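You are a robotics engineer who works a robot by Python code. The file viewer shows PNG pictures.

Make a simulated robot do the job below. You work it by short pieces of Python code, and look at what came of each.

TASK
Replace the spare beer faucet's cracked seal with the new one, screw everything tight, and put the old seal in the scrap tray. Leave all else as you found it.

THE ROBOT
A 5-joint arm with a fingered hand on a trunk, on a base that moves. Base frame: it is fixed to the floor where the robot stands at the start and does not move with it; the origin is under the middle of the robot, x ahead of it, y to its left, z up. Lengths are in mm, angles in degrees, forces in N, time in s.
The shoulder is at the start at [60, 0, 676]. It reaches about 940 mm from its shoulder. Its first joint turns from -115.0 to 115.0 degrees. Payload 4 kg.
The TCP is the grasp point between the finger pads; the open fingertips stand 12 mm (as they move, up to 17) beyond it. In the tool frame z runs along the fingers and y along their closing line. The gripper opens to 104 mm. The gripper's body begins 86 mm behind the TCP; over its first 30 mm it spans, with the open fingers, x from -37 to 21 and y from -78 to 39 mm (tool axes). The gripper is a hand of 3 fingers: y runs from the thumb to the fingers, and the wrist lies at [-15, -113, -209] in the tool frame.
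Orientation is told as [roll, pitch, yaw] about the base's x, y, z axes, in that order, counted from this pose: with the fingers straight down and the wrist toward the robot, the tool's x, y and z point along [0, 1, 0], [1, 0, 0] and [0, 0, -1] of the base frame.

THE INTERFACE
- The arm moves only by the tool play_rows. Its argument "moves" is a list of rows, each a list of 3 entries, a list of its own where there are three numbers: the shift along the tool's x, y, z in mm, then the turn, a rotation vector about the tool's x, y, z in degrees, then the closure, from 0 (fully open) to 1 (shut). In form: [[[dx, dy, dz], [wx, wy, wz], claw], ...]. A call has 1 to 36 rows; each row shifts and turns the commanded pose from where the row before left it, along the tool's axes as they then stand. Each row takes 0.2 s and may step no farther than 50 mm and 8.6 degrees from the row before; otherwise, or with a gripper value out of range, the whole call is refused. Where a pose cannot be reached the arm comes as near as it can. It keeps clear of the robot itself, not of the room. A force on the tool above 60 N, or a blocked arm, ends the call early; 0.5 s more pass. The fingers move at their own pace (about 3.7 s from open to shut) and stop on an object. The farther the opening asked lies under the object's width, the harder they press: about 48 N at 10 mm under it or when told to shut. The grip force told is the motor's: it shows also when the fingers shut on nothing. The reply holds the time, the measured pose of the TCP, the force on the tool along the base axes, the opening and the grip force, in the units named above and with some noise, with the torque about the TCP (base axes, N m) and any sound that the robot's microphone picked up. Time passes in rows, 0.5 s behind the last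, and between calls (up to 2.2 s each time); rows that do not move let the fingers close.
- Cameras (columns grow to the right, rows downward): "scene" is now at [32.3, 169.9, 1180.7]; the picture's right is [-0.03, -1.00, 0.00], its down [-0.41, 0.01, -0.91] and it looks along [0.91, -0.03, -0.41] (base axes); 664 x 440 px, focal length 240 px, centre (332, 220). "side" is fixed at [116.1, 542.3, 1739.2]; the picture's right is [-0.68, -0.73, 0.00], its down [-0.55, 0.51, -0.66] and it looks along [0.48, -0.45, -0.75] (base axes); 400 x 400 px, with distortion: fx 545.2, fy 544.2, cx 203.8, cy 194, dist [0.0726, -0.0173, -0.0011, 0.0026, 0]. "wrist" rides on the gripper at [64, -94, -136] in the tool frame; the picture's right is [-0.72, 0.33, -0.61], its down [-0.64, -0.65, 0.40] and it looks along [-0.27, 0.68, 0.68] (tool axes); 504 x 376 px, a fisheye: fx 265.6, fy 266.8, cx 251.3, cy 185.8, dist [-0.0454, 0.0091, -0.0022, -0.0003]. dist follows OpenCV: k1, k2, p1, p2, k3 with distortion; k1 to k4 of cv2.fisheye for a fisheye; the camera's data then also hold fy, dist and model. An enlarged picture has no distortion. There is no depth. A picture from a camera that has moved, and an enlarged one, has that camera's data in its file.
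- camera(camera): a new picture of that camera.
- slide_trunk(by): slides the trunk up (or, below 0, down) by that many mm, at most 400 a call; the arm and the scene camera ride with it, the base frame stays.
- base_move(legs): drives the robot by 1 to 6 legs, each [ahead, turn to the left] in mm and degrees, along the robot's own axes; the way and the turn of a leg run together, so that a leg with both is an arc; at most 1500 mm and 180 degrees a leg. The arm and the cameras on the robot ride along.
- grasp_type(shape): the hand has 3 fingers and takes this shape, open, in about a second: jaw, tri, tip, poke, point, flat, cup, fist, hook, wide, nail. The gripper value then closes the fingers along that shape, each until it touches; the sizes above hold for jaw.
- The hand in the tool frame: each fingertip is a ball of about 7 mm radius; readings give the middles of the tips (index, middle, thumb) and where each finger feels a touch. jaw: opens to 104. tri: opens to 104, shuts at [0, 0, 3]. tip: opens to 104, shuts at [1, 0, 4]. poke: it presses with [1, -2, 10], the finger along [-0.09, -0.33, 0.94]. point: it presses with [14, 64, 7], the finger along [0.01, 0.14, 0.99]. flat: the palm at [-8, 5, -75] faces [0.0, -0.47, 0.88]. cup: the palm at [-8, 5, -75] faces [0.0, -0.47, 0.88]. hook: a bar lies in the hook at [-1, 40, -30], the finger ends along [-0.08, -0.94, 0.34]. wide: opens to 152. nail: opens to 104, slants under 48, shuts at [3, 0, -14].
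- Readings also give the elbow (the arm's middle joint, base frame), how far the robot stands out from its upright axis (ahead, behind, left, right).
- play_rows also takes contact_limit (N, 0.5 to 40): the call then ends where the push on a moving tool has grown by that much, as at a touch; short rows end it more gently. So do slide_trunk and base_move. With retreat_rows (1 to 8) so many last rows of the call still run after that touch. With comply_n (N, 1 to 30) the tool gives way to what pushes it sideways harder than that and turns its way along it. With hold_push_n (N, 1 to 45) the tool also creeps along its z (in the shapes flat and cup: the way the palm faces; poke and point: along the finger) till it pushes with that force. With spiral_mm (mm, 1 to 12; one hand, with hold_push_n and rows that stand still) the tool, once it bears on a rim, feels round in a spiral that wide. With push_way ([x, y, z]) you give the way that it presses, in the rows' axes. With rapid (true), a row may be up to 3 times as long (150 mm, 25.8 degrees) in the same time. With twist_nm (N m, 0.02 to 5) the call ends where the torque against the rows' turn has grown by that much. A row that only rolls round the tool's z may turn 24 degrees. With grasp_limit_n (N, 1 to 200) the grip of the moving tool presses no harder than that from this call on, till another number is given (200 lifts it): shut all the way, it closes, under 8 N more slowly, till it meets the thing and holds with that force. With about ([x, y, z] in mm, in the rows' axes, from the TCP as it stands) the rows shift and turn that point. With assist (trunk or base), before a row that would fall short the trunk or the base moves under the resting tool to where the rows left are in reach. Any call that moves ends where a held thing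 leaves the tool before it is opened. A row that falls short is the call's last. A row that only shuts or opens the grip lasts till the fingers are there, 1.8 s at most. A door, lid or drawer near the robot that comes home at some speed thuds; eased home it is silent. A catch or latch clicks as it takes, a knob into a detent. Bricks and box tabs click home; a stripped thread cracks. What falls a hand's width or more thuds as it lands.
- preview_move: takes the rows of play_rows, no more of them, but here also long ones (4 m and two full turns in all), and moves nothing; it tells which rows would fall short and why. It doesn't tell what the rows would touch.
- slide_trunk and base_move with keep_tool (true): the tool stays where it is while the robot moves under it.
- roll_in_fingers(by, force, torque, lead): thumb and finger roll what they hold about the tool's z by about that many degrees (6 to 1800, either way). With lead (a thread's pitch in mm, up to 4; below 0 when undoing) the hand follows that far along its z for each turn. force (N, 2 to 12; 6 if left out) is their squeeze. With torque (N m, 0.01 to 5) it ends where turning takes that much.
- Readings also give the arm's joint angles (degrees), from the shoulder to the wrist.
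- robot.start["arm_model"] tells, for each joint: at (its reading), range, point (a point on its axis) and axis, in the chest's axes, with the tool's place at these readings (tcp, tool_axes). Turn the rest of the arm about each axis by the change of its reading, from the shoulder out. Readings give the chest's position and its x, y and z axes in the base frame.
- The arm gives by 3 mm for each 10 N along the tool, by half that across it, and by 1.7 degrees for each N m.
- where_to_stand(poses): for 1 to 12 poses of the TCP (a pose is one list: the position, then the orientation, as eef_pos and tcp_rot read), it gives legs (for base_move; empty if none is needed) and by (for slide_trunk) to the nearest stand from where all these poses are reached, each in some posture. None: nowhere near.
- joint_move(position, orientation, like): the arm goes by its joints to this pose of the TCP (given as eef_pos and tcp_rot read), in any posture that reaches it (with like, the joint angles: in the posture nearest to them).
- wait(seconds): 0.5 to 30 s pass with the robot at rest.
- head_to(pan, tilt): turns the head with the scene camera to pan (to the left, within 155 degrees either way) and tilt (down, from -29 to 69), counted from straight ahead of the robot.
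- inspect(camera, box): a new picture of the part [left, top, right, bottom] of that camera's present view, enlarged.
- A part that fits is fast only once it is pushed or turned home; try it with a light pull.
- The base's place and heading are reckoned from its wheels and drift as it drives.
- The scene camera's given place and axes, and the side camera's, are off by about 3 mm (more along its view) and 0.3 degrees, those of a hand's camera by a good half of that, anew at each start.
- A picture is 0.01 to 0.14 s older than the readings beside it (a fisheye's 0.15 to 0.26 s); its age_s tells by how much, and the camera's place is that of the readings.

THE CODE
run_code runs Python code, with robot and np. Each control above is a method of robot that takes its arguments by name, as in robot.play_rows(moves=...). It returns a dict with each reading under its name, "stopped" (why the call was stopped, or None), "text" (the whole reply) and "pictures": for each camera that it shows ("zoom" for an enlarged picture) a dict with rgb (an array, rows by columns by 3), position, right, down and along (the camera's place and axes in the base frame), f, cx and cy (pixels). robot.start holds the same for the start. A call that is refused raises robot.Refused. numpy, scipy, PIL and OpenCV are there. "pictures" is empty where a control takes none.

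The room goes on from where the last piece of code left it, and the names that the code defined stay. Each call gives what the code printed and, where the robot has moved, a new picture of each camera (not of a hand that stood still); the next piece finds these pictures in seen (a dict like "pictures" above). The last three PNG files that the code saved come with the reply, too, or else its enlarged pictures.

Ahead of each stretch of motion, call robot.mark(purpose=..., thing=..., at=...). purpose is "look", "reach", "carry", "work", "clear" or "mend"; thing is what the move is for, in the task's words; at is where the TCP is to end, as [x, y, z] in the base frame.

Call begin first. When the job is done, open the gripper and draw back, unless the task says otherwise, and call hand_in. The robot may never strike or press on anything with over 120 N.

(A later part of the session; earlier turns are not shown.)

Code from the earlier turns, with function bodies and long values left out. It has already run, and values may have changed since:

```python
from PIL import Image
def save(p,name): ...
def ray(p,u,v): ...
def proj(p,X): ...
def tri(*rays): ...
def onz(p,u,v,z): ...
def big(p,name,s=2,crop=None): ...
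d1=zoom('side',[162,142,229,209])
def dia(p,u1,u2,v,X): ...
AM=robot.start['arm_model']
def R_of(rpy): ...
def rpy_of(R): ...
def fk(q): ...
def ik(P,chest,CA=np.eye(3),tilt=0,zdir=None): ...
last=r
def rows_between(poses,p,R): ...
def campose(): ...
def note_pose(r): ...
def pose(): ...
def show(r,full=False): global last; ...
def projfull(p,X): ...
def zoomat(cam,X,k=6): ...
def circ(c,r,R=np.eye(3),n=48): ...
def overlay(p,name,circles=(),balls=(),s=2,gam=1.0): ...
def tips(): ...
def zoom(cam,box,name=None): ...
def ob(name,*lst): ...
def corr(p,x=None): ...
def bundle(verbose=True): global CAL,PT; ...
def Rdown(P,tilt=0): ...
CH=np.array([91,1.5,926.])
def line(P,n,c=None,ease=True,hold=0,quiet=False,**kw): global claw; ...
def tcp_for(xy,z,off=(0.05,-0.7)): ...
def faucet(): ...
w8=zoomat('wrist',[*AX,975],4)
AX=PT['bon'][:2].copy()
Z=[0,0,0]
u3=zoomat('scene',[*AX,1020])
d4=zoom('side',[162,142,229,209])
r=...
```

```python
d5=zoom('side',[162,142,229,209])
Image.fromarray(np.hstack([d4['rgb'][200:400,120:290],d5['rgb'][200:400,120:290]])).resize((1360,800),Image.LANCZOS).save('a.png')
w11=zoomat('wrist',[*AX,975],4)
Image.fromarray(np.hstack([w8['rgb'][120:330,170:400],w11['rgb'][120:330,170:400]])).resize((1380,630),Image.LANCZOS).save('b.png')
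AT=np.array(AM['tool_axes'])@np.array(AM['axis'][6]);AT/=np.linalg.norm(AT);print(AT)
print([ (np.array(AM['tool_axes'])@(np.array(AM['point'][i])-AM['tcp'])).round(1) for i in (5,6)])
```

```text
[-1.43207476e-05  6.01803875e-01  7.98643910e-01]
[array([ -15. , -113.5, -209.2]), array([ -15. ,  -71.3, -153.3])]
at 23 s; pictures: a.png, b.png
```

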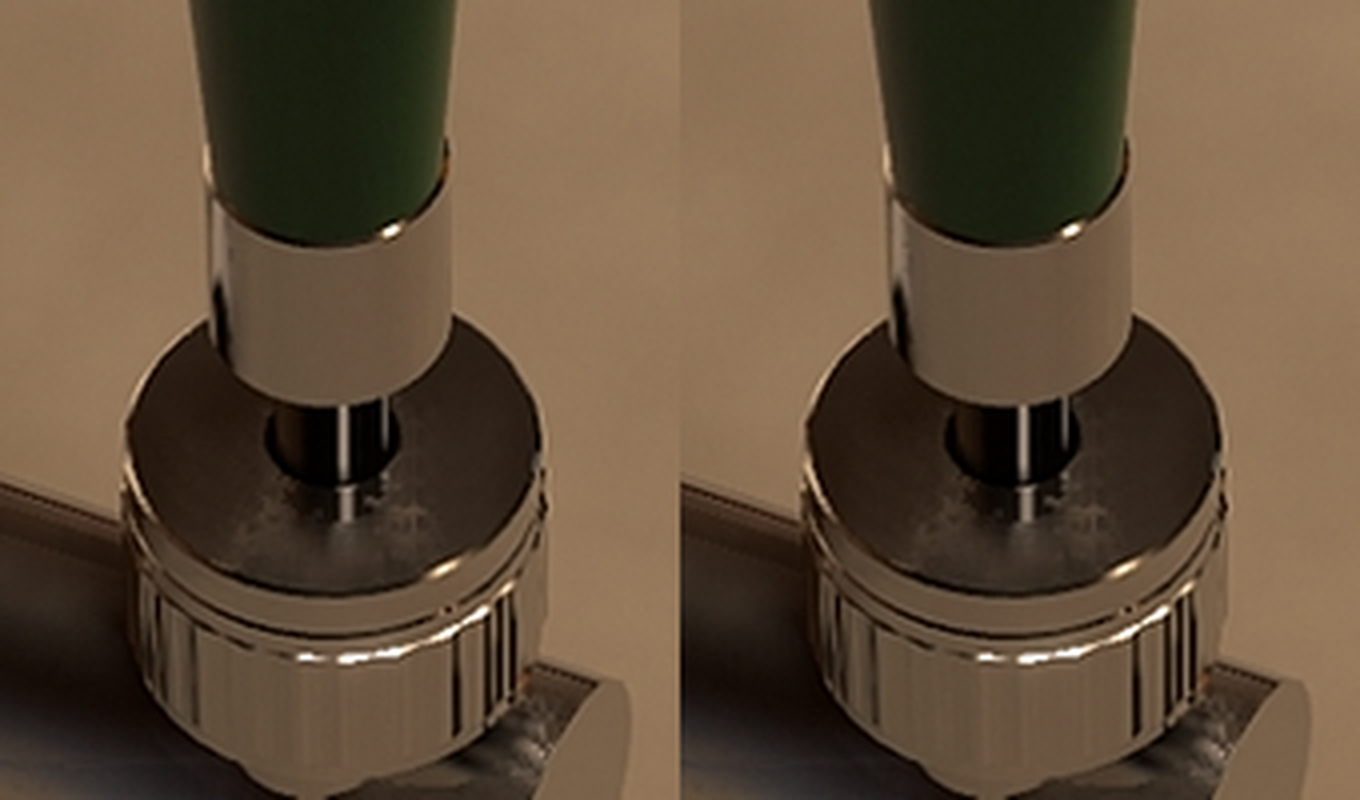

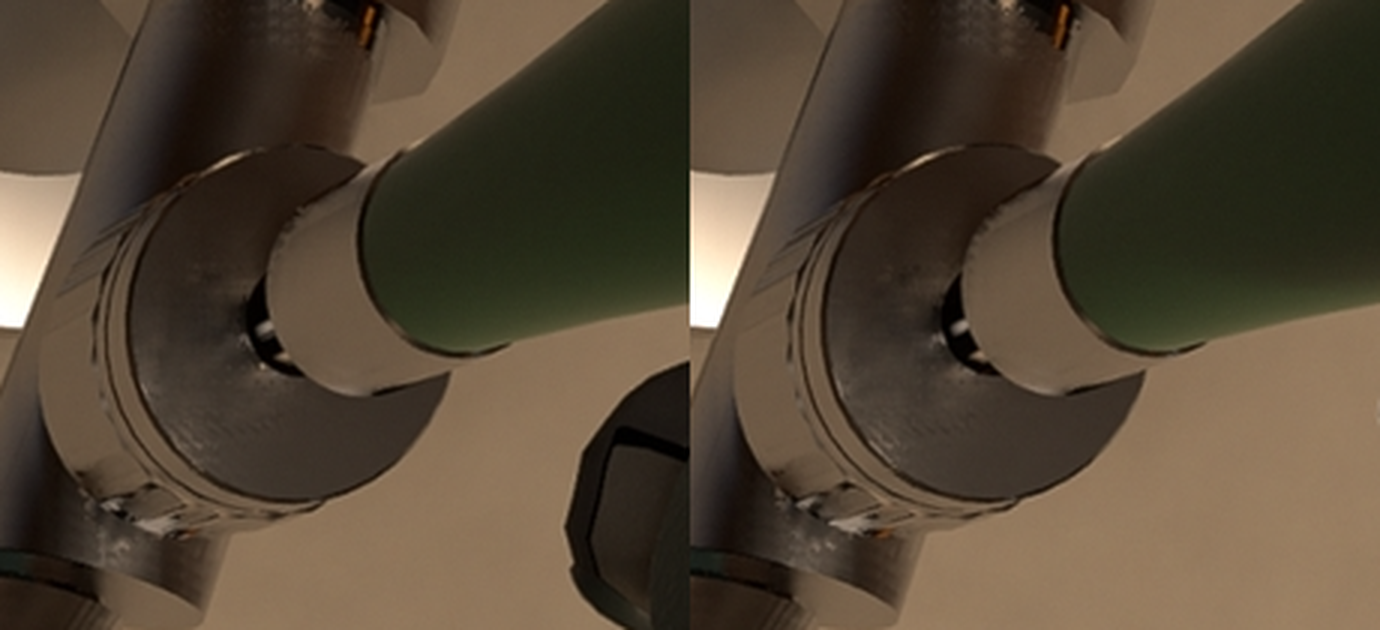

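```python
from scipy.ndimage import shift as ndshift, gaussian_filter
def vshift(a,b,box,rng=(-30,6)):
    A=gaussian_filter(a['rgb'].astype(float),(.8,.8,0))[...,0];B=gaussian_filter(b['rgb'].astype(float),(.8,.8,0))[...,0]
    l,t,r_,bt=box;T=A[t:bt,l:r_].ravel()
    def sc(s): return np.corrcoef(T,ndshift(B[:,l:r_],(-s,0),order=3,mode='nearest')[t:bt].ravel())[0,1]
    c=max(np.arange(*rng,1.),key=sc);c=max(np.arange(c-1,c+1,.04),key=sc)
    return round(float(c),2),round(sc(c),3)
k=proj(corr(d1),[*AX,998])-proj(corr(d1),[*AX,997]);print(k)
for d in (d4,d5): print('ferrule top',vshift(d1,d,(182,250,210,270)),'ferrule bottom',vshift(d1,d,(185,290,202,306)),'bonnet',vshift(d1,d,(175,340,225,360)))
```

```text
[-0.05884634 -2.18827937]
ferrule top (0.08, np.float64(0.999)) ferrule bottom (0.04, np.float64(1.0)) bonnet (0.04, np.float64(0.962))
ferrule top (0.04, np.float64(0.999)) ferrule bottom (0.0, np.float64(1.0)) bonnet (0.04, np.float64(0.962))
at 23 s; pictures: none, as the robot has not moved
```

```python
from scipy.optimize import brentq
WT=np.array([-15,-113.5,-209.2]);PC=np.array([0.3,-0.5,3.0])
def Rturn(C,psi):
    yaw=rpy_of(Rdown(C))[2]+psi
    def g(b):
        R=R_of([b,0,yaw]);W=C+R@(WT-PC)-(CH+[60,0,0]);a=R@AT
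        return W[0]*a[1]-W[1]*a[0]
    return R_of([brentq(g,-60,60),0,yaw])
def turn_poses(C,psi0,psi1,n,c,dz=0):
    out=[]
    for i in range(1,n+1):
        Ci=C+[0,0,dz*i/n];R=Rturn(Ci,psi0+(psi1-psi0)*i/n);out.append((Ci-R@PC,R,c))
    return out
def turn_rows(C,psi0,psi1,n,c,dz=0):
    R=Rturn(C,psi0);return rows_between(turn_poses(C,psi0,psi1,n,c,dz),C-R@PC,R)
p,R=pose();C=p+R@PC
print([rpy_of(Rturn(C,s)).round(1) for s in (-30,-15,0,15,30,45)])
print(robot.preview_move(moves=turn_rows(C,0,36,12,1.0))['text'])
robot.mark(purpose='work',thing='faucet handle',at=p.tolist())
r=robot.play_rows(moves=[[Z,Z,1.0]]*4,grasp_limit_n=35);show(r)
```

```text
[array([ 23.3,   0. , -21. ]), array([10.6,  0. , -6. ]), array([-0.,  0.,  9.]), array([-10.5,  -0. ,  24. ]), array([-22.8,   0. ,  39. ]), array([-40.4,   0. ,  54. ])]
every row is in reach
fingertips at the last pose, as now bent (base frame): [[644.0, 110.0, 1061.0], [614.0, 102.0, 1115.0], [616.0, 73.0, 1066.0]]
time: 25.3
eef_pos: [629.2, 92.9, 1066.7]
tcp_rot: [-0.1, 0.1, 9.1]
ft_force: [-1.1, 2.4, -0.2]
mean force: [-0.3, 0.01, -0.1]
wrist_torque: [0.07, 0.05, 0.06]
grip_width: 19.5
finger_force: 34.8
fingertips: [[0.2, 18.4, 4.3], [-8.6, -3.1, -58.6], [-0.3, -18.7, 3.1]]
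touch: [[-0.4, 14.2, 3.6], -, [-1.3, -14.4, 2.7]]
joint angles: [-9.2, -3.4, 0.0, 98.0, 0.0, 48.5, 0.1]
joints allow a turn about the tool's z of: [0.0, 0.0]
chest position: [91.2, 1.7, 926.0]
POSE [ 628.5   92.9 1067. ] [-0.02  0.06  9.05] stopped: None
at 25 s; pictures: scene, wrist, side
```

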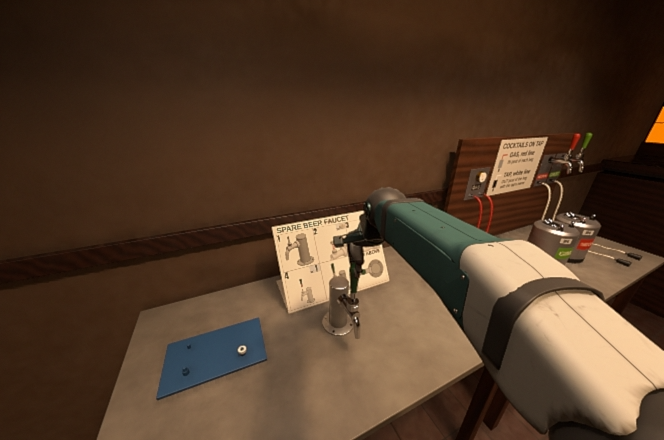

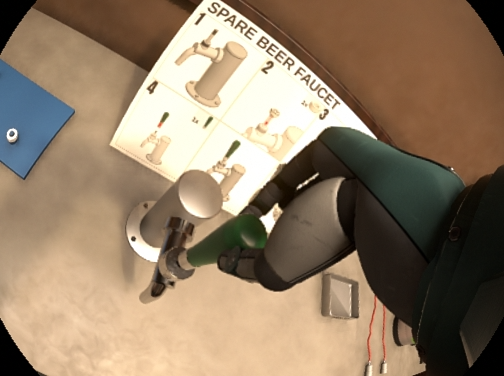

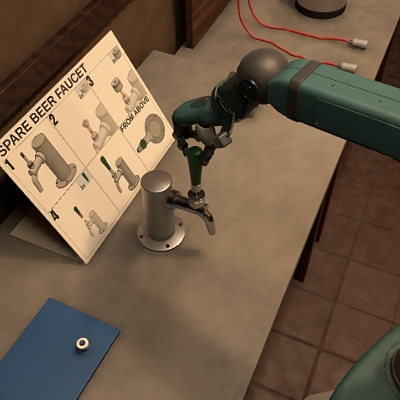

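```python
PC=np.array([0,-0.2,3.2])
p,R=pose();C=p+R@PC;print(C)
def brief(r):
    global last
    last=r;note_pose(r);p,R=pose()
    print('t',r['time'],'pinch',(p+R@PC).round(1),'rpy',rpy_of(R).round(1),'F',r.get('mean force',r['ft_force']),'T',r['wrist_torque'],'w',r['grip_width'],r['finger_force'],r.get('touch'),r['stopped'],r.get('sound',''))
robot.mark(purpose='work',thing='faucet handle',at=p.tolist())
psi=0
for a in (8,18,32):
    r=robot.play_rows(moves=turn_rows(C,psi,a,4,1.0),twist_nm=1.2);brief(r);psi=a
    if r['stopped'] or np.linalg.norm(r['ft_force'])>20: break
d5=zoom('side',[162,142,229,209]);big(d5,'a.png')
print(vshift(d1,d5,(182,250,210,270)),vshift(d1,d5,(185,290,202,306)))
```

```text
[ 628.27887919   92.85588209 1063.77458643]
t 26.4 pinch [ 629.    91.9 1064.4] rpy [-5.2  0.3 16.7] F [-1.6, -0.1, -0.4] T [0.02, 0.11, -0.02] w 19.2 34.6 [[0.2, 13.8, 4.8], None, [2.2, -14.7, 3.0]] None 
t 27.6 pinch [ 629.1   91.7 1064.4] rpy [-12.6   0.1  26.6] F [-0.4, -1.4, 0.3] T [0.03, 0.18, -0.22] w 19.6 35.0 [[0.5, 14.3, 4.3], None, [5.7, -12.8, 1.6]] None 
t 28.9 pinch [ 629.3   90.6 1064.2] rpy [-24.4   0.1  40.6] F [-1.3, -1.4, -0.2] T [0.13, 0.1, -0.08] w 20.0 35.1 [[-0.2, 15.9, 3.5], None, [2.1, -13.2, 1.7]] None 
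(-0.04, np.float64(0.999)) (-0.16, np.float64(0.999))
at 29 s; pictures: scene, wrist, side, a.png
```

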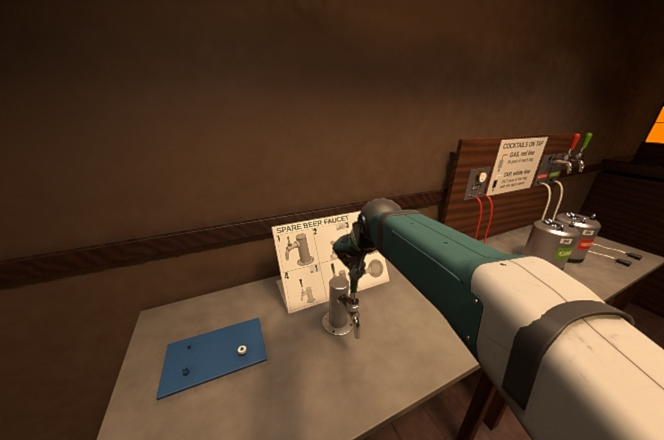

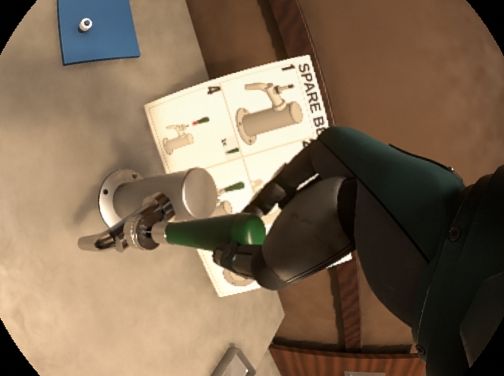

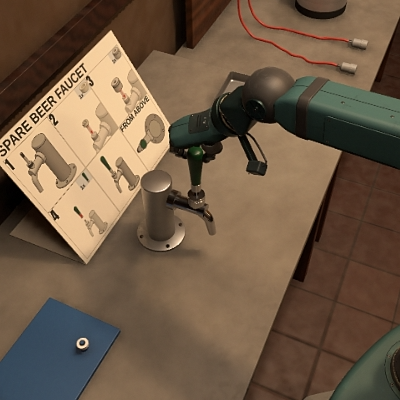

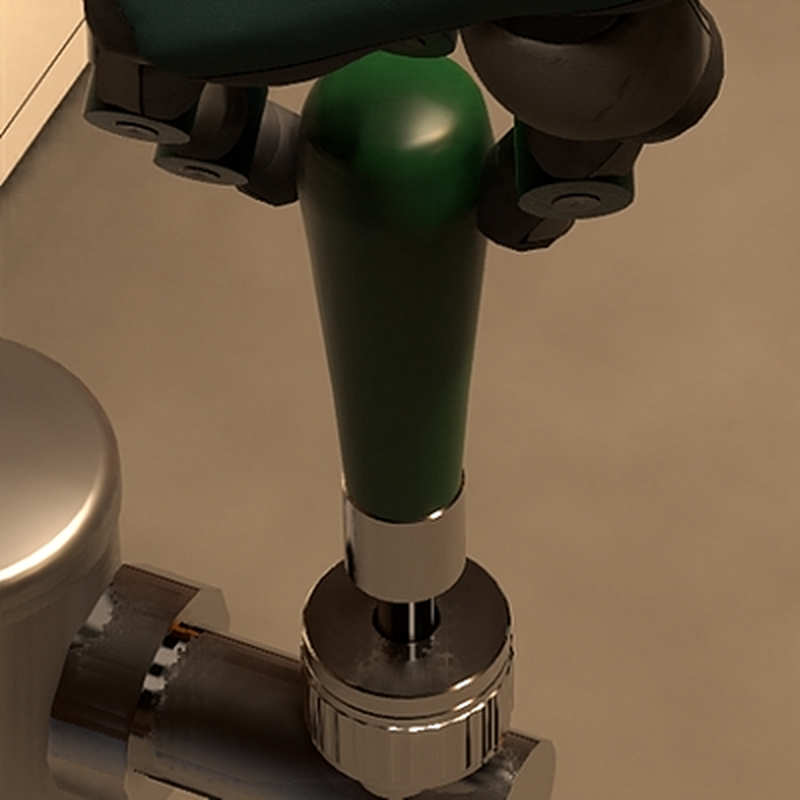

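```python
def goto_turn(C,psi0,psi1,n,c,pre=0,hold=0,**kw):
    # absolute version: from the measured pose to the wanted pinch centre
    p,R=pose();C0=p+R@PC;poses=[(p,R,c)]*pre
    for i in range(1,n+1):
        s=i/n;s=s*s*(3-2*s);Ci=C0+(C-C0)*s;Ri=Rturn(Ci,psi0+(psi1-psi0)*s);poses.append((Ci-Ri@PC,Ri,c))
    poses+=[poses[-1]]*hold
    r=robot.play_rows(moves=rows_between(poses,p,R),**kw);brief(r);return r
robot.mark(purpose='work',thing='faucet handle',at=[629,93,1068])
CHd=np.array([628.7,92.9,1065.])
r=goto_turn(CHd,32,0,8,0.66,pre=1);claw=0.66
r=robot.roll_in_fingers(by=-360,force=10,torque=0.14,lead=-1.6);show(r)
d5=zoom('side',[162,142,229,209])
print(vshift(d1,d5,(182,250,210,270)),vshift(d1,d5,(185,290,202,306)))
```

```text
t 32.3 pinch [ 626.9   93.6 1065.2] rpy [-0.  -0.4  9.4] F [1.2, 0.9, -0.1] T [-0.02, -0.02, -0.03] w 35.4 0.1 None None 
time: 34.3
eef_pos: [628.7, 94.1, 1069.5]
tcp_rot: [-0.1, -0.3, 9.4]
ft_force: [0.4, 1.2, -2.0]
mean force: [1.22, 1.08, 0.09]
wrist_torque: [0.02, 0.0, 0.04]
grip_width: 25.4
finger_force: 8.9
fingertips: [[-0.4, 20.0, 3.9], [-8.1, -2.7, -56.4], [2.1, -20.2, 2.5]]
touch: [[-1.3, 13.6, 2.7], -, [0.5, -14.9, 2.0]]
joint angles: [-9.3, -3.6, 0.0, 98.1, 0.0, 48.2, -0.1]
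chest position: [91.3, 1.6, 926.0]
fingers rolled: 0.0
strokes: 0
stopped: the wrist has no room to roll
POSE [ 628.5   93.3 1068.8] [-0.14 -0.32  9.42] stopped: the wrist has no room to roll
(-0.2, np.float64(0.999)) (-0.24, np.float64(0.999))
at 34 s; pictures: scene, wrist, side, 155_zoom.png
```

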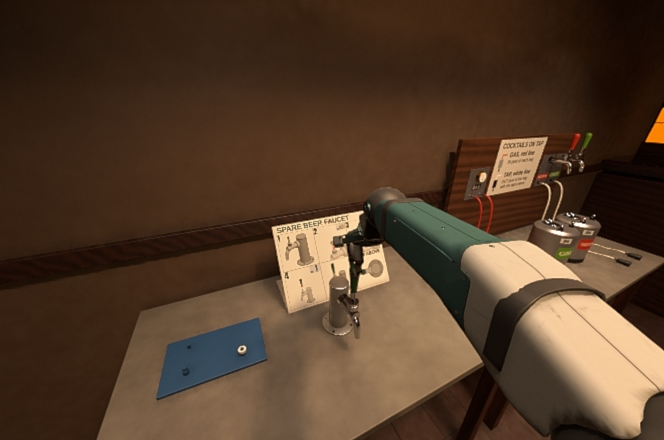

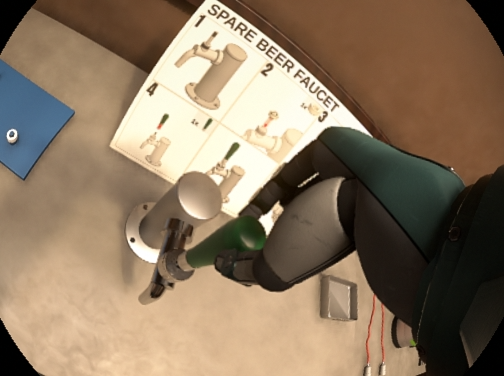

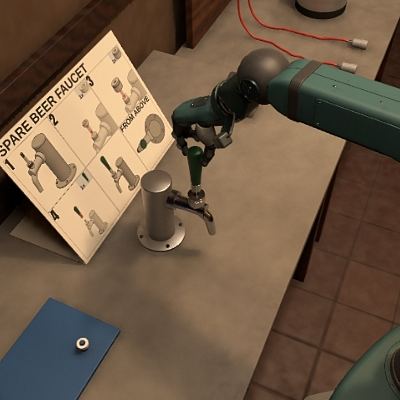

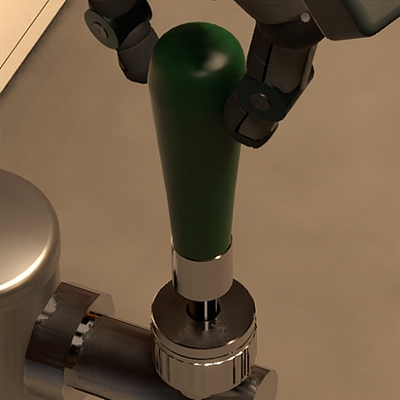

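```python
robot.mark(purpose='work',thing='faucet handle',at=[628.5,93.3,1069])
def hrise():
    global d5
    d5=zoom('side',[162,142,229,209])
    a,b=vshift(d1,d5,(182,250,210,270)),vshift(d1,d5,(185,290,202,306))
    print('handle rise mm',round(-a[0]/2.188,2),round(-b[0]/2.16,2),a[1],b[1]);return -a[0]/2.188
r=robot.roll_in_fingers(by=-240,force=10);show(r)
hrise();big(d5,'a.png')
```

```text
time: 50.9
eef_pos: [628.3, 93.7, 1069.6]
tcp_rot: [-0.1, -0.3, 9.4]
ft_force: [-0.5, 0.0, 0.9]
wrist_torque: [0.02, -0.04, -0.01]
grip_width: 32.0
finger_force: 0.1
fingertips: [[-0.1, 22.9, 4.0], [-8.3, -4.4, -49.6], [-0.7, -25.0, 3.5]]
joint angles: [-9.3, -3.7, 0.0, 98.1, 0.0, 48.2, -0.1]
chest position: [91.1, 1.5, 926.0]
fingers rolled: -239.0
strokes: 8
POSE [ 628.1   93.  1068.9] [-0.14 -0.32  9.4 ] stopped: None
handle rise mm 1.59 1.61 0.998 0.998
at 51 s; pictures: scene, wrist, side, a.png
```

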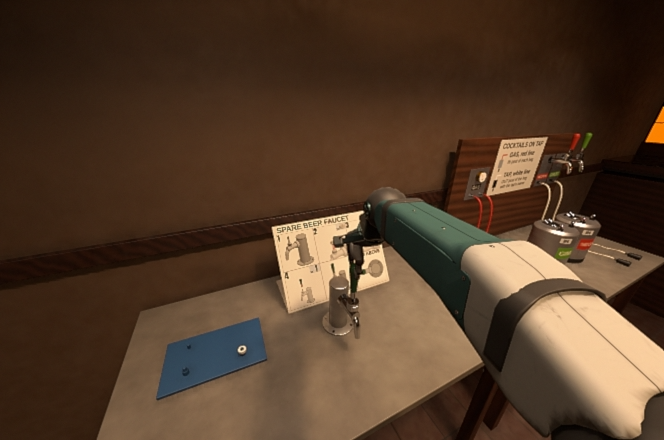

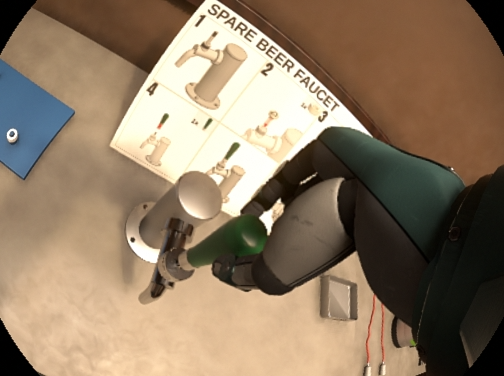

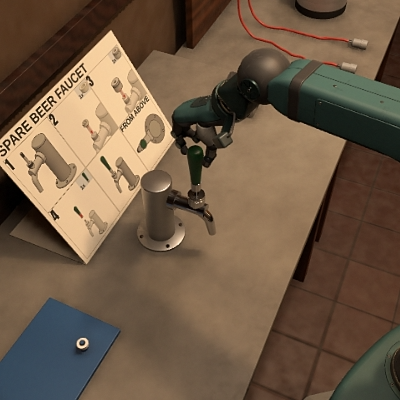

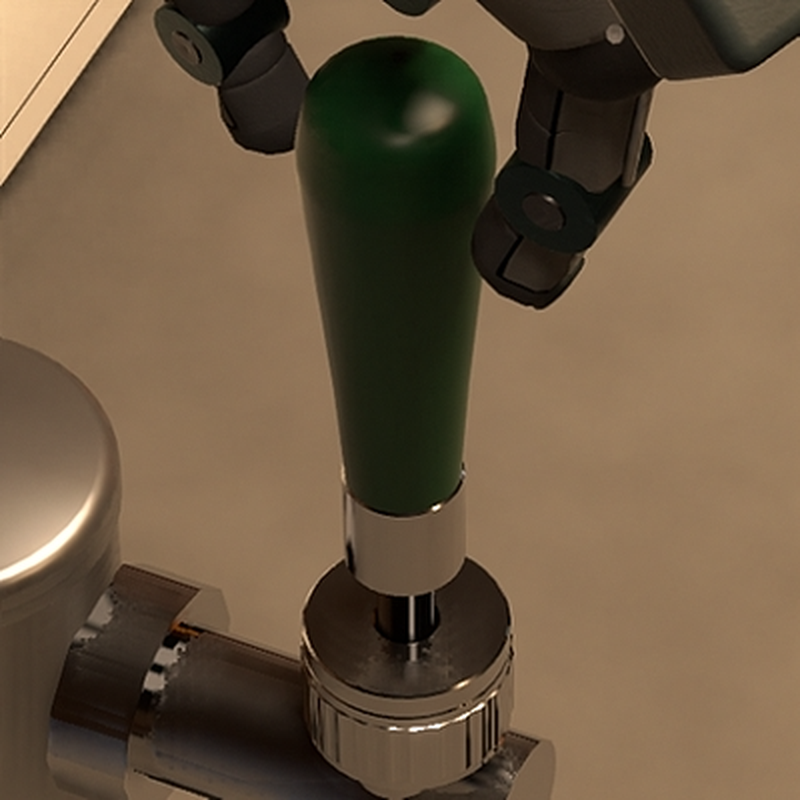

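```python
robot.mark(purpose='work',thing='faucet handle',at=[628.5,93.3,1069])
h=1.59
for i in range(4):
    r=robot.roll_in_fingers(by=-120,force=8);brief(r);print(r['fingers rolled'],r['strokes'])
    h2=hrise();dh=h2-h;h=h2
    if r['stopped'] or dh<0.5: break
big(d5,'a.png')
u=zoomat('scene',[*AX,1020]);overlay(corr(u),'b.png',gam=.7)
```

```text
t 64.0 pinch [ 627.8   93.5 1066.4] rpy [-0.2 -0.3  9.3] F [0.67, 0.61, 0.01] T [0.02, 0.03, -0.02] w 32.4 0.1 None None 
-118.0 5
handle rise mm 2.32 2.31 0.998 0.998
t 76.8 pinch [ 627.9   93.6 1066.5] rpy [-0.1 -0.3  9.3] F [-0.16, -0.22, 0.09] T [0.03, -0.03, 0.0] w 34.0 0.1 None None 
-118.0 5
handle rise mm 3.11 3.07 0.999 0.998
t 89.9 pinch [ 627.9   93.5 1066.5] rpy [-0.1 -0.3  9.3] F [0.43, 0.35, 0.02] T [0.0, 0.01, 0.0] w 32.4 0.1 None None 
-118.0 5
handle rise mm 3.84 3.81 0.999 0.998
t 103.0 pinch [ 627.9   93.6 1066.5] rpy [-0.1 -0.3  9.3] F [1.5, 0.34, -0.05] T [-0.02, 0.01, 0.03] w 31.2 0.1 None None 
-119.0 5
handle rise mm 4.59 4.43 0.999 0.978
at 103 s; pictures: scene, wrist, side, a.png, b.png
```

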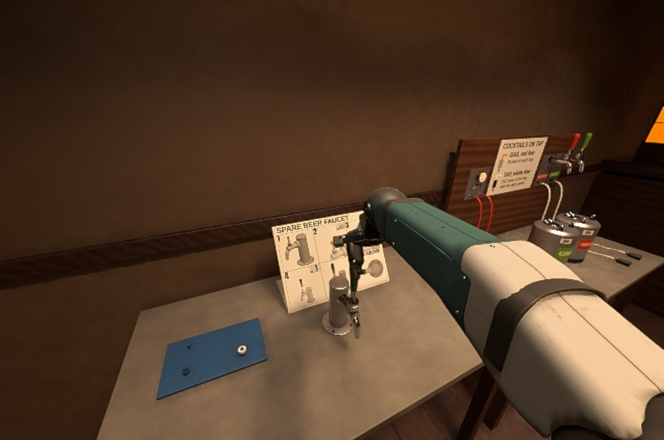

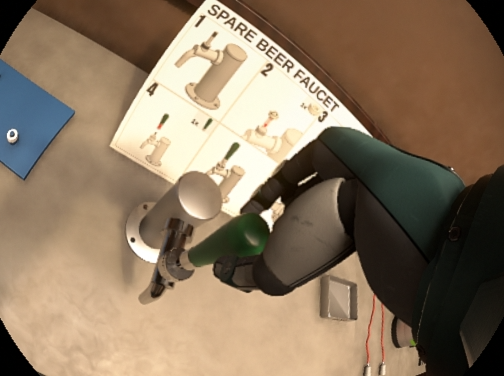

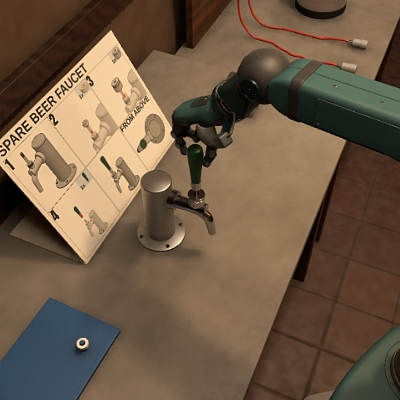

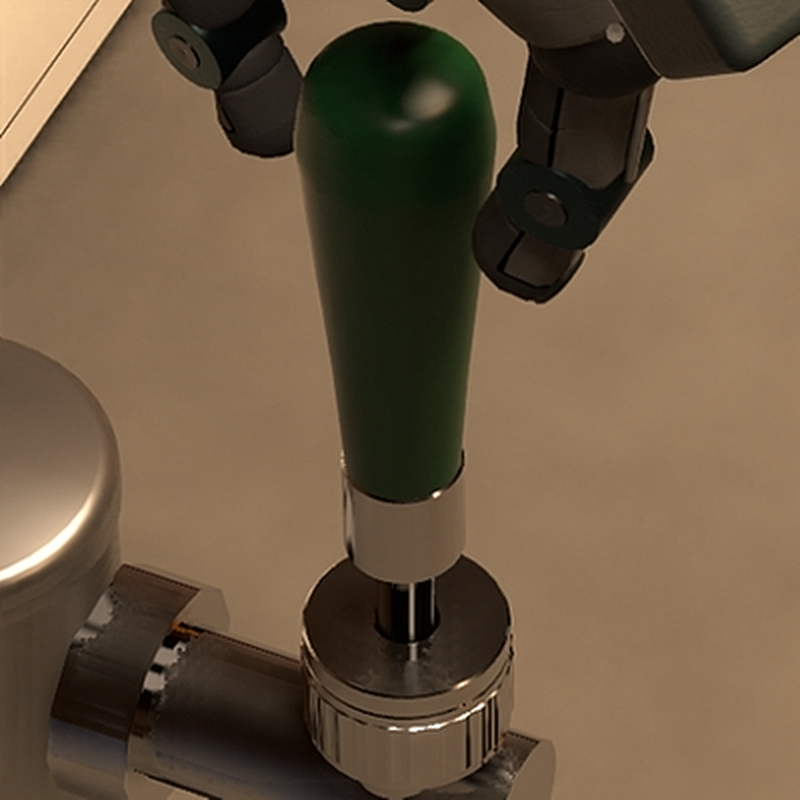

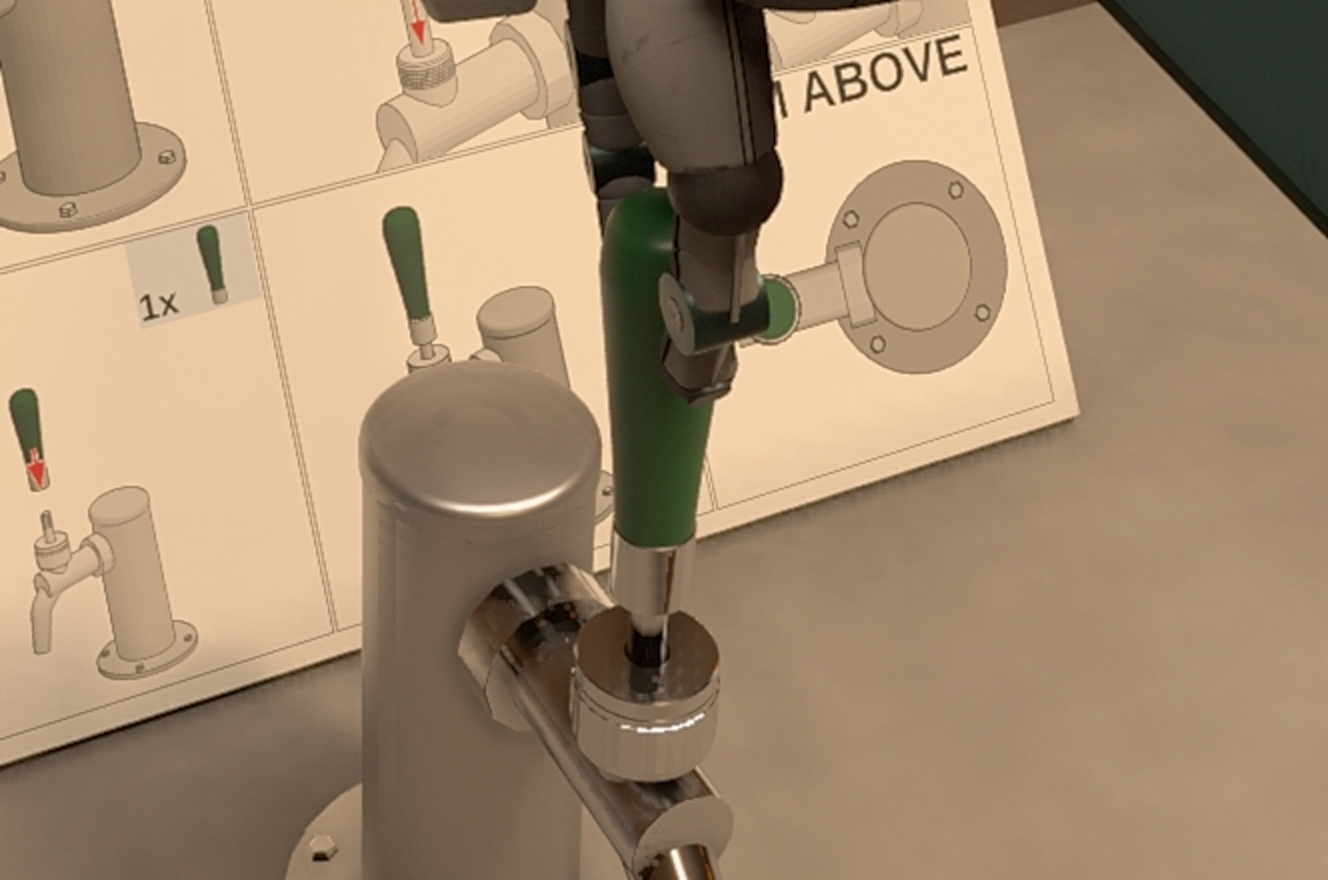

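```python
robot.mark(purpose='work',thing='faucet handle',at=[628.5,93.3,1069])
for i in range(3):
    r=robot.roll_in_fingers(by=-110,force=8);brief(r);print(r['fingers rolled'],r['strokes'])
    h2=hrise();dh=h2-h;h=h2
    if r['stopped'] or dh<0.5: break
big(d5,'a.png')
u=zoomat('scene',[*AX,1020]);overlay(corr(u),'b.png',gam=.7)
```

```text
t 117.9 pinch [ 627.9   93.5 1066.5] rpy [-0.1 -0.3  9.3] F [0.23, -0.12, 0.1] T [-0.03, 0.0, 0.0] w 30.7 0.1 None None 
-109.0 6
handle rise mm 5.25 4.81 0.998 0.911
t 128.7 pinch [ 627.9   93.6 1066.5] rpy [-0.1 -0.3  9.3] F [0.45, 0.16, 0.1] T [0.0, 0.0, -0.03] w 33.2 0.1 None None 
-107.0 4
handle rise mm 5.96 4.35 0.999 0.843
t 139.8 pinch [ 628.    93.6 1066.6] rpy [-0.1 -0.3  9.4] F [0.5, 0.04, 0.1] T [0.02, 0.0, -0.01] w 34.0 0.1 None None 
-110.0 4
handle rise mm 6.69 4.04 0.998 0.804
at 140 s; pictures: scene, wrist, side, a.png, b.png
```

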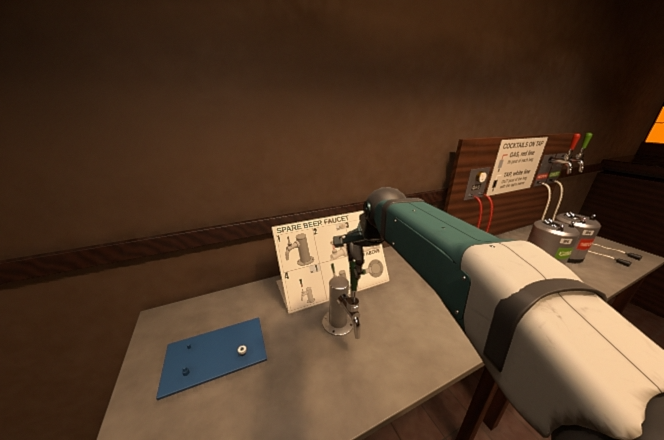

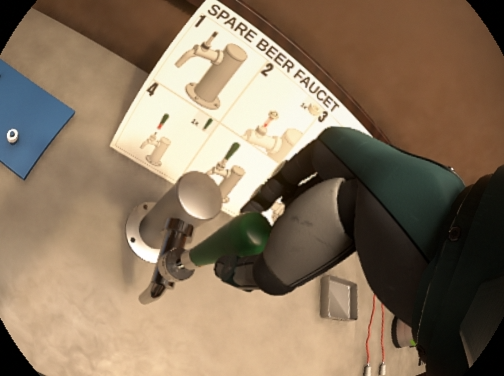

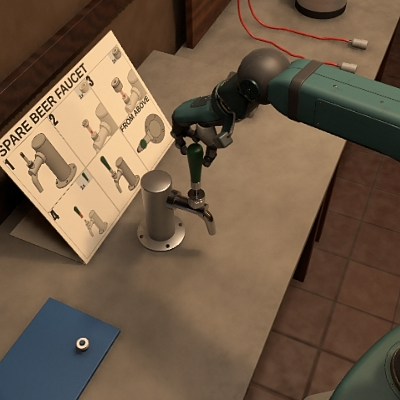

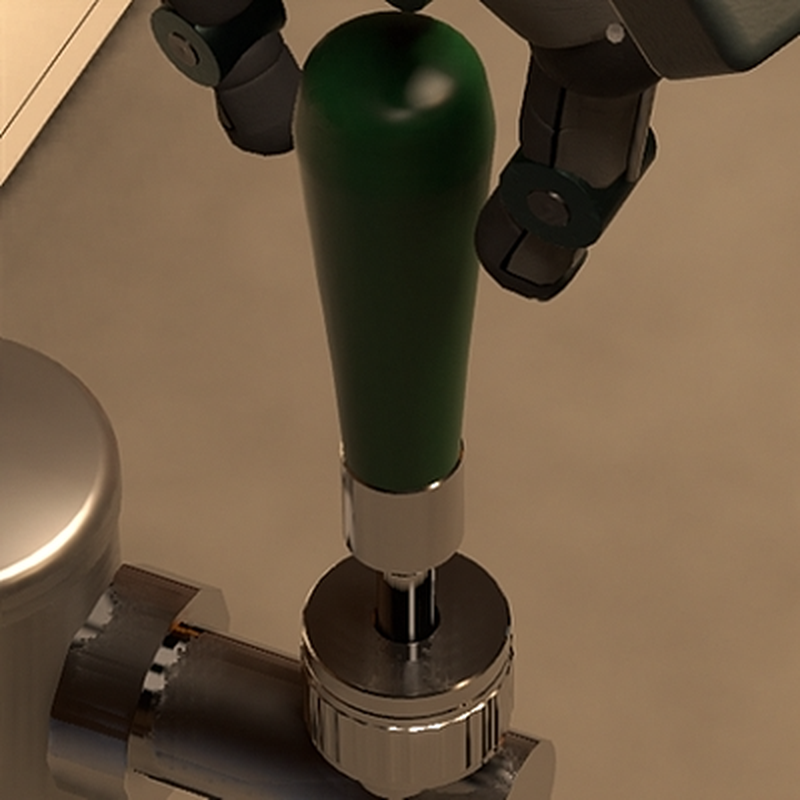

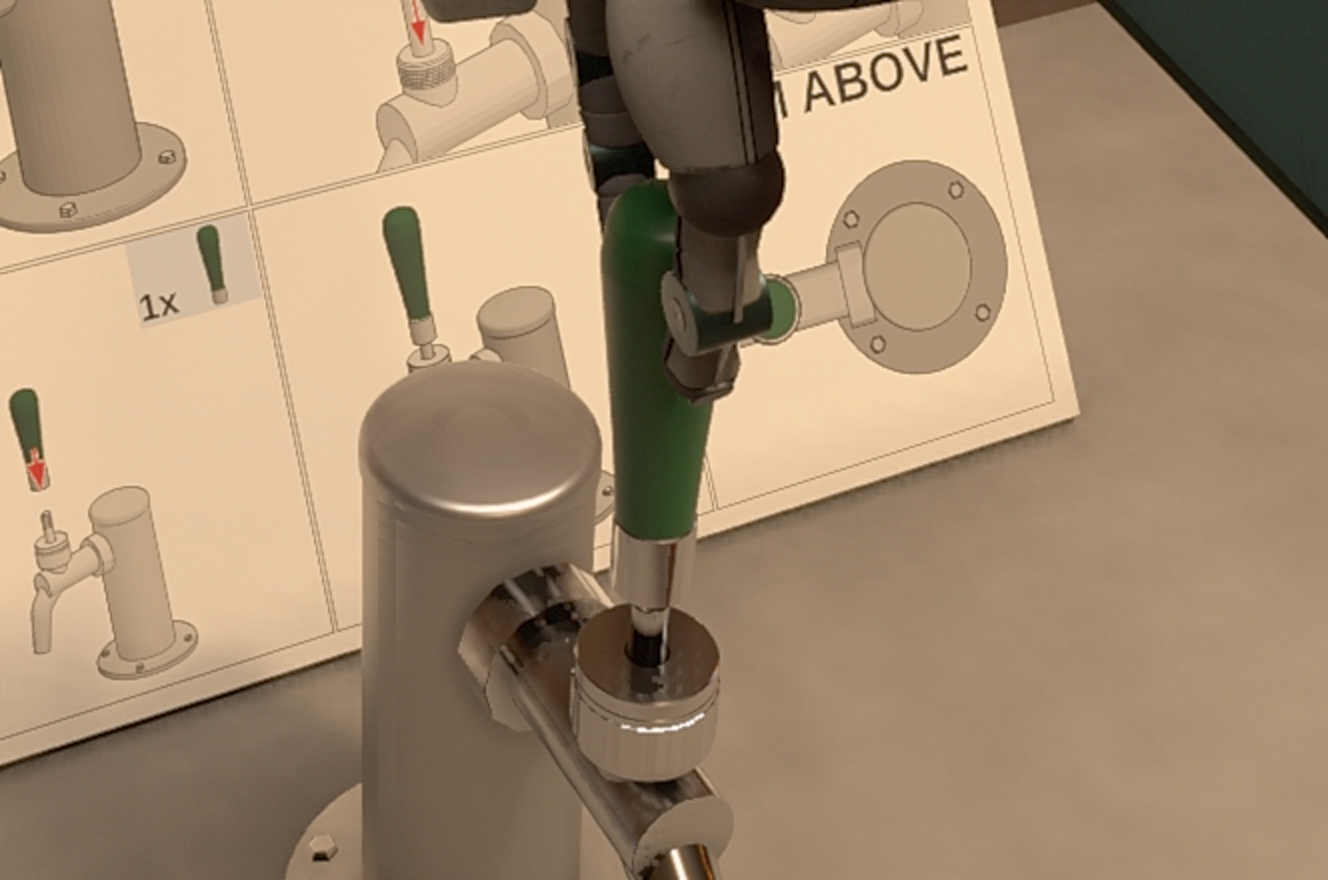

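```python
robot.mark(purpose='work',thing='faucet handle',at=[628.5,93.3,1069])
for i in range(3):
    r=robot.roll_in_fingers(by=-110,force=8);brief(r);print(r['fingers rolled'],r['strokes'])
    h2=hrise();dh=h2-h;h=h2
    if r['stopped'] or dh<0.55: break
print(r['text'])
big(d5,'a.png')
u=zoomat('scene',[*AX,1020]);overlay(corr(u),'b.png',gam=.7)
```

```text
t 150.9 pinch [ 628.    93.6 1066.6] rpy [-0.1 -0.3  9.4] F [-0.07, -0.05, 0.1] T [0.02, -0.01, -0.03] w 35.8 0.1 None None 
-113.0 4
handle rise mm 6.23 4.35 0.995 0.842
time: 150.9
eef_pos: [628.5, 93.7, 1070.3]
tcp_rot: [-0.1, -0.3, 9.4]
ft_force: [0.4, -0.2, 0.3]
mean force: [-0.07, -0.05, 0.1]
wrist_torque: [0.02, -0.01, -0.03]
grip_width: 35.8
finger_force: 0.1
shape: tip
fingertips: [[0.0, 23.8, 3.6], [-9.0, -3.1, -51.4], [-0.1, -21.5, 2.7]]
joint angles: [-9.3, -3.7, 0.0, 98.1, 0.0, 48.3, -0.1]
elbow: [167.4, 1.1, 1267.6]
trunk travel left (down, up): [-439.0, 551.0]
robot x, y, heading: [91.8, -0.9, 0.2]
stands out: [586.0, 286.0, 326.0, 326.0]
chest position: [91.1, 1.5, 926.0]
chest axes: [[1.0, 0.0005, 0.0], [-0.0005, 1.0, -0.0001], [0.0, 0.0001, 1.0]]
head pan, tilt: [-1.9, 24.2]
fingers rolled: -113.0
strokes: 4
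at 151 s; pictures: scene, wrist, side, a.png, b.png
```

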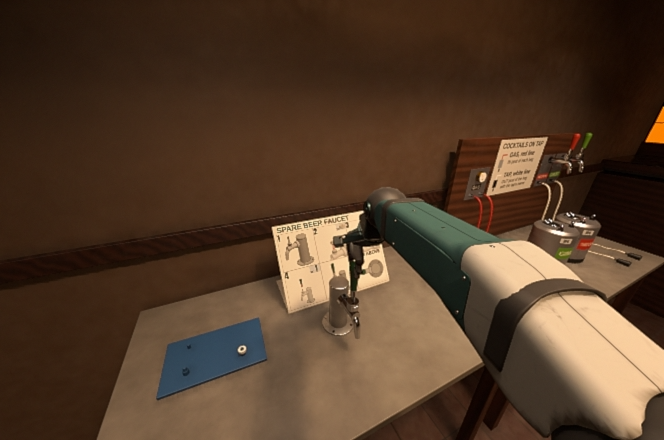

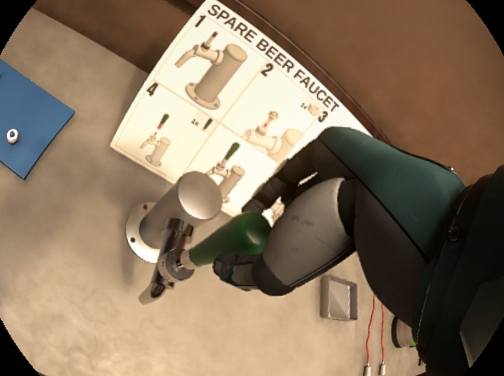

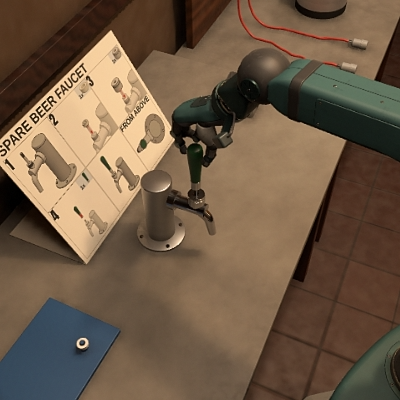

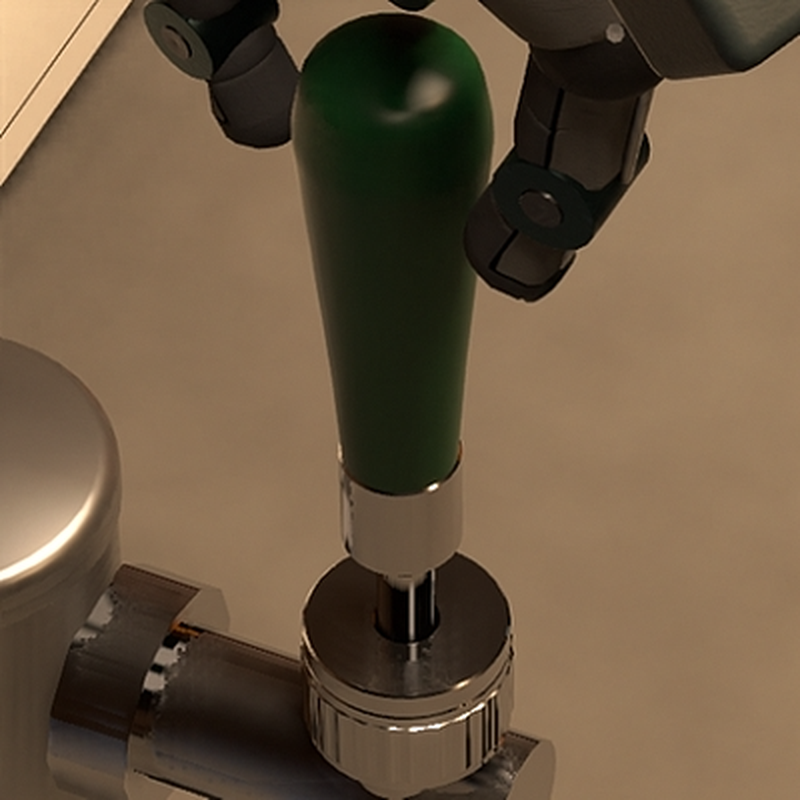

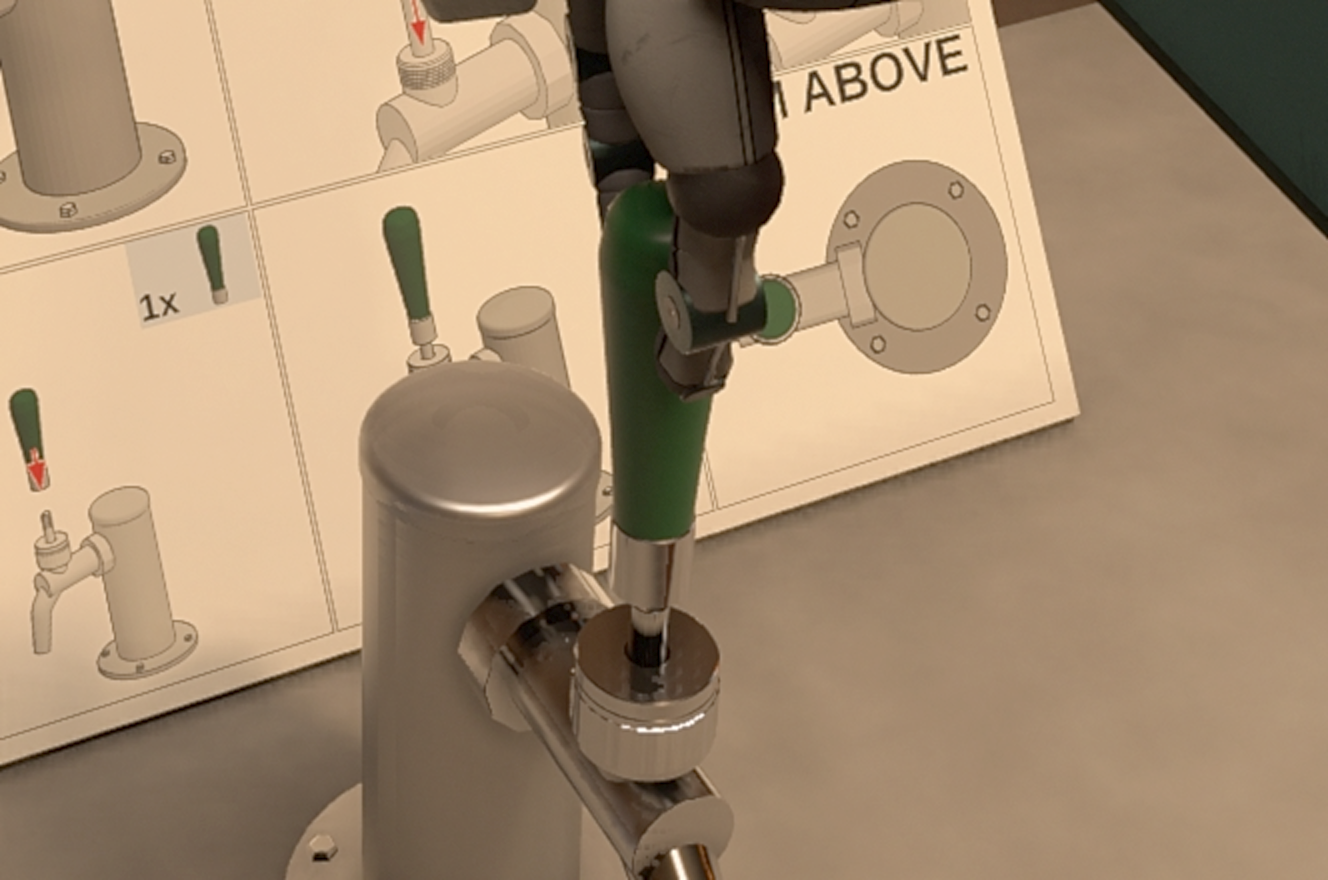

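```python
dfree=d5
robot.mark(purpose='reach',thing='faucet handle',at=[628.3,93.6,1070])
r=robot.play_rows(moves=[[Z,Z,1.0]]*3,grasp_limit_n=14);claw=1.0;show(r)
HG,HGR=pose()
wh0=zoomat('wrist',[*AX,1035],3)
robot.mark(purpose='carry',thing='faucet handle',at=(HG+[0,0,32]).tolist())
r=line(HG+[0,0,32],8,hold=2,contact_limit=5)
wh1=zoomat('wrist',[*AX,1040],3);overlay(corr(wh1),'a.png',gam=.7)
uh1=zoomat('scene',[*AX,1030]);overlay(corr(uh1),'b.png',gam=.7)
vh1=zoomat('side',[*AX,1020],6);overlay(corr(vh1),'c.png',gam=.7)
```

```text
time: 152.6
eef_pos: [628.5, 93.7, 1070.1]
tcp_rot: [-0.1, -0.3, 9.4]
ft_force: [0.1, 0.0, 0.3]
mean force: [-0.21, 0.03, 0.01]
wrist_torque: [0.01, 0.04, -0.01]
grip_width: 26.1
finger_force: 13.7
fingertips: [[-0.4, 19.2, 2.9], [-7.9, -4.3, -54.6], [0.9, -17.9, 1.8]]
touch: [[0.0, 14.9, 3.1], -, [0.1, -12.7, 1.7]]
joint angles: [-9.3, -3.7, 0.0, 98.1, 0.0, 48.2, -0.1]
joints allow a turn about the tool's z of: [0.0, 0.0]
chest position: [91.2, 1.5, 926.0]
POSE [ 628.2   93.6 1069.6] [-0.13 -0.29  9.36] stopped: None
time: 154.8
eef_pos: [628.3, 93.1, 1100.0]
tcp_rot: [0.0, 0.2, 9.4]
ft_force: [0.9, -0.1, -0.3]
mean force: [-0.37, 0.09, -0.49]
wrist_torque: [0.01, 0.02, 0.01]
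grip_width: 26.0
finger_force: 13.9
fingertips: [[-0.4, 19.2, 2.9], [-7.9, -2.6, -58.4], [0.9, -17.9, 1.8]]
touch: [[0.2, 15.1, 3.3], -, [-0.1, -13.6, 1.9]]
joint angles: [-9.3, -3.0, 0.0, 92.2, 0.0, 53.9, 0.0]
joints allow a turn about the tool's z of: [0.0, 0.0]
chest position: [91.1, 1.5, 926.0]
POSE [ 629.5   95.  1100.1] [0.01 0.2  9.4 ] stopped: None
at 155 s; pictures: scene, wrist, side, a.png, b.png, c.png
```

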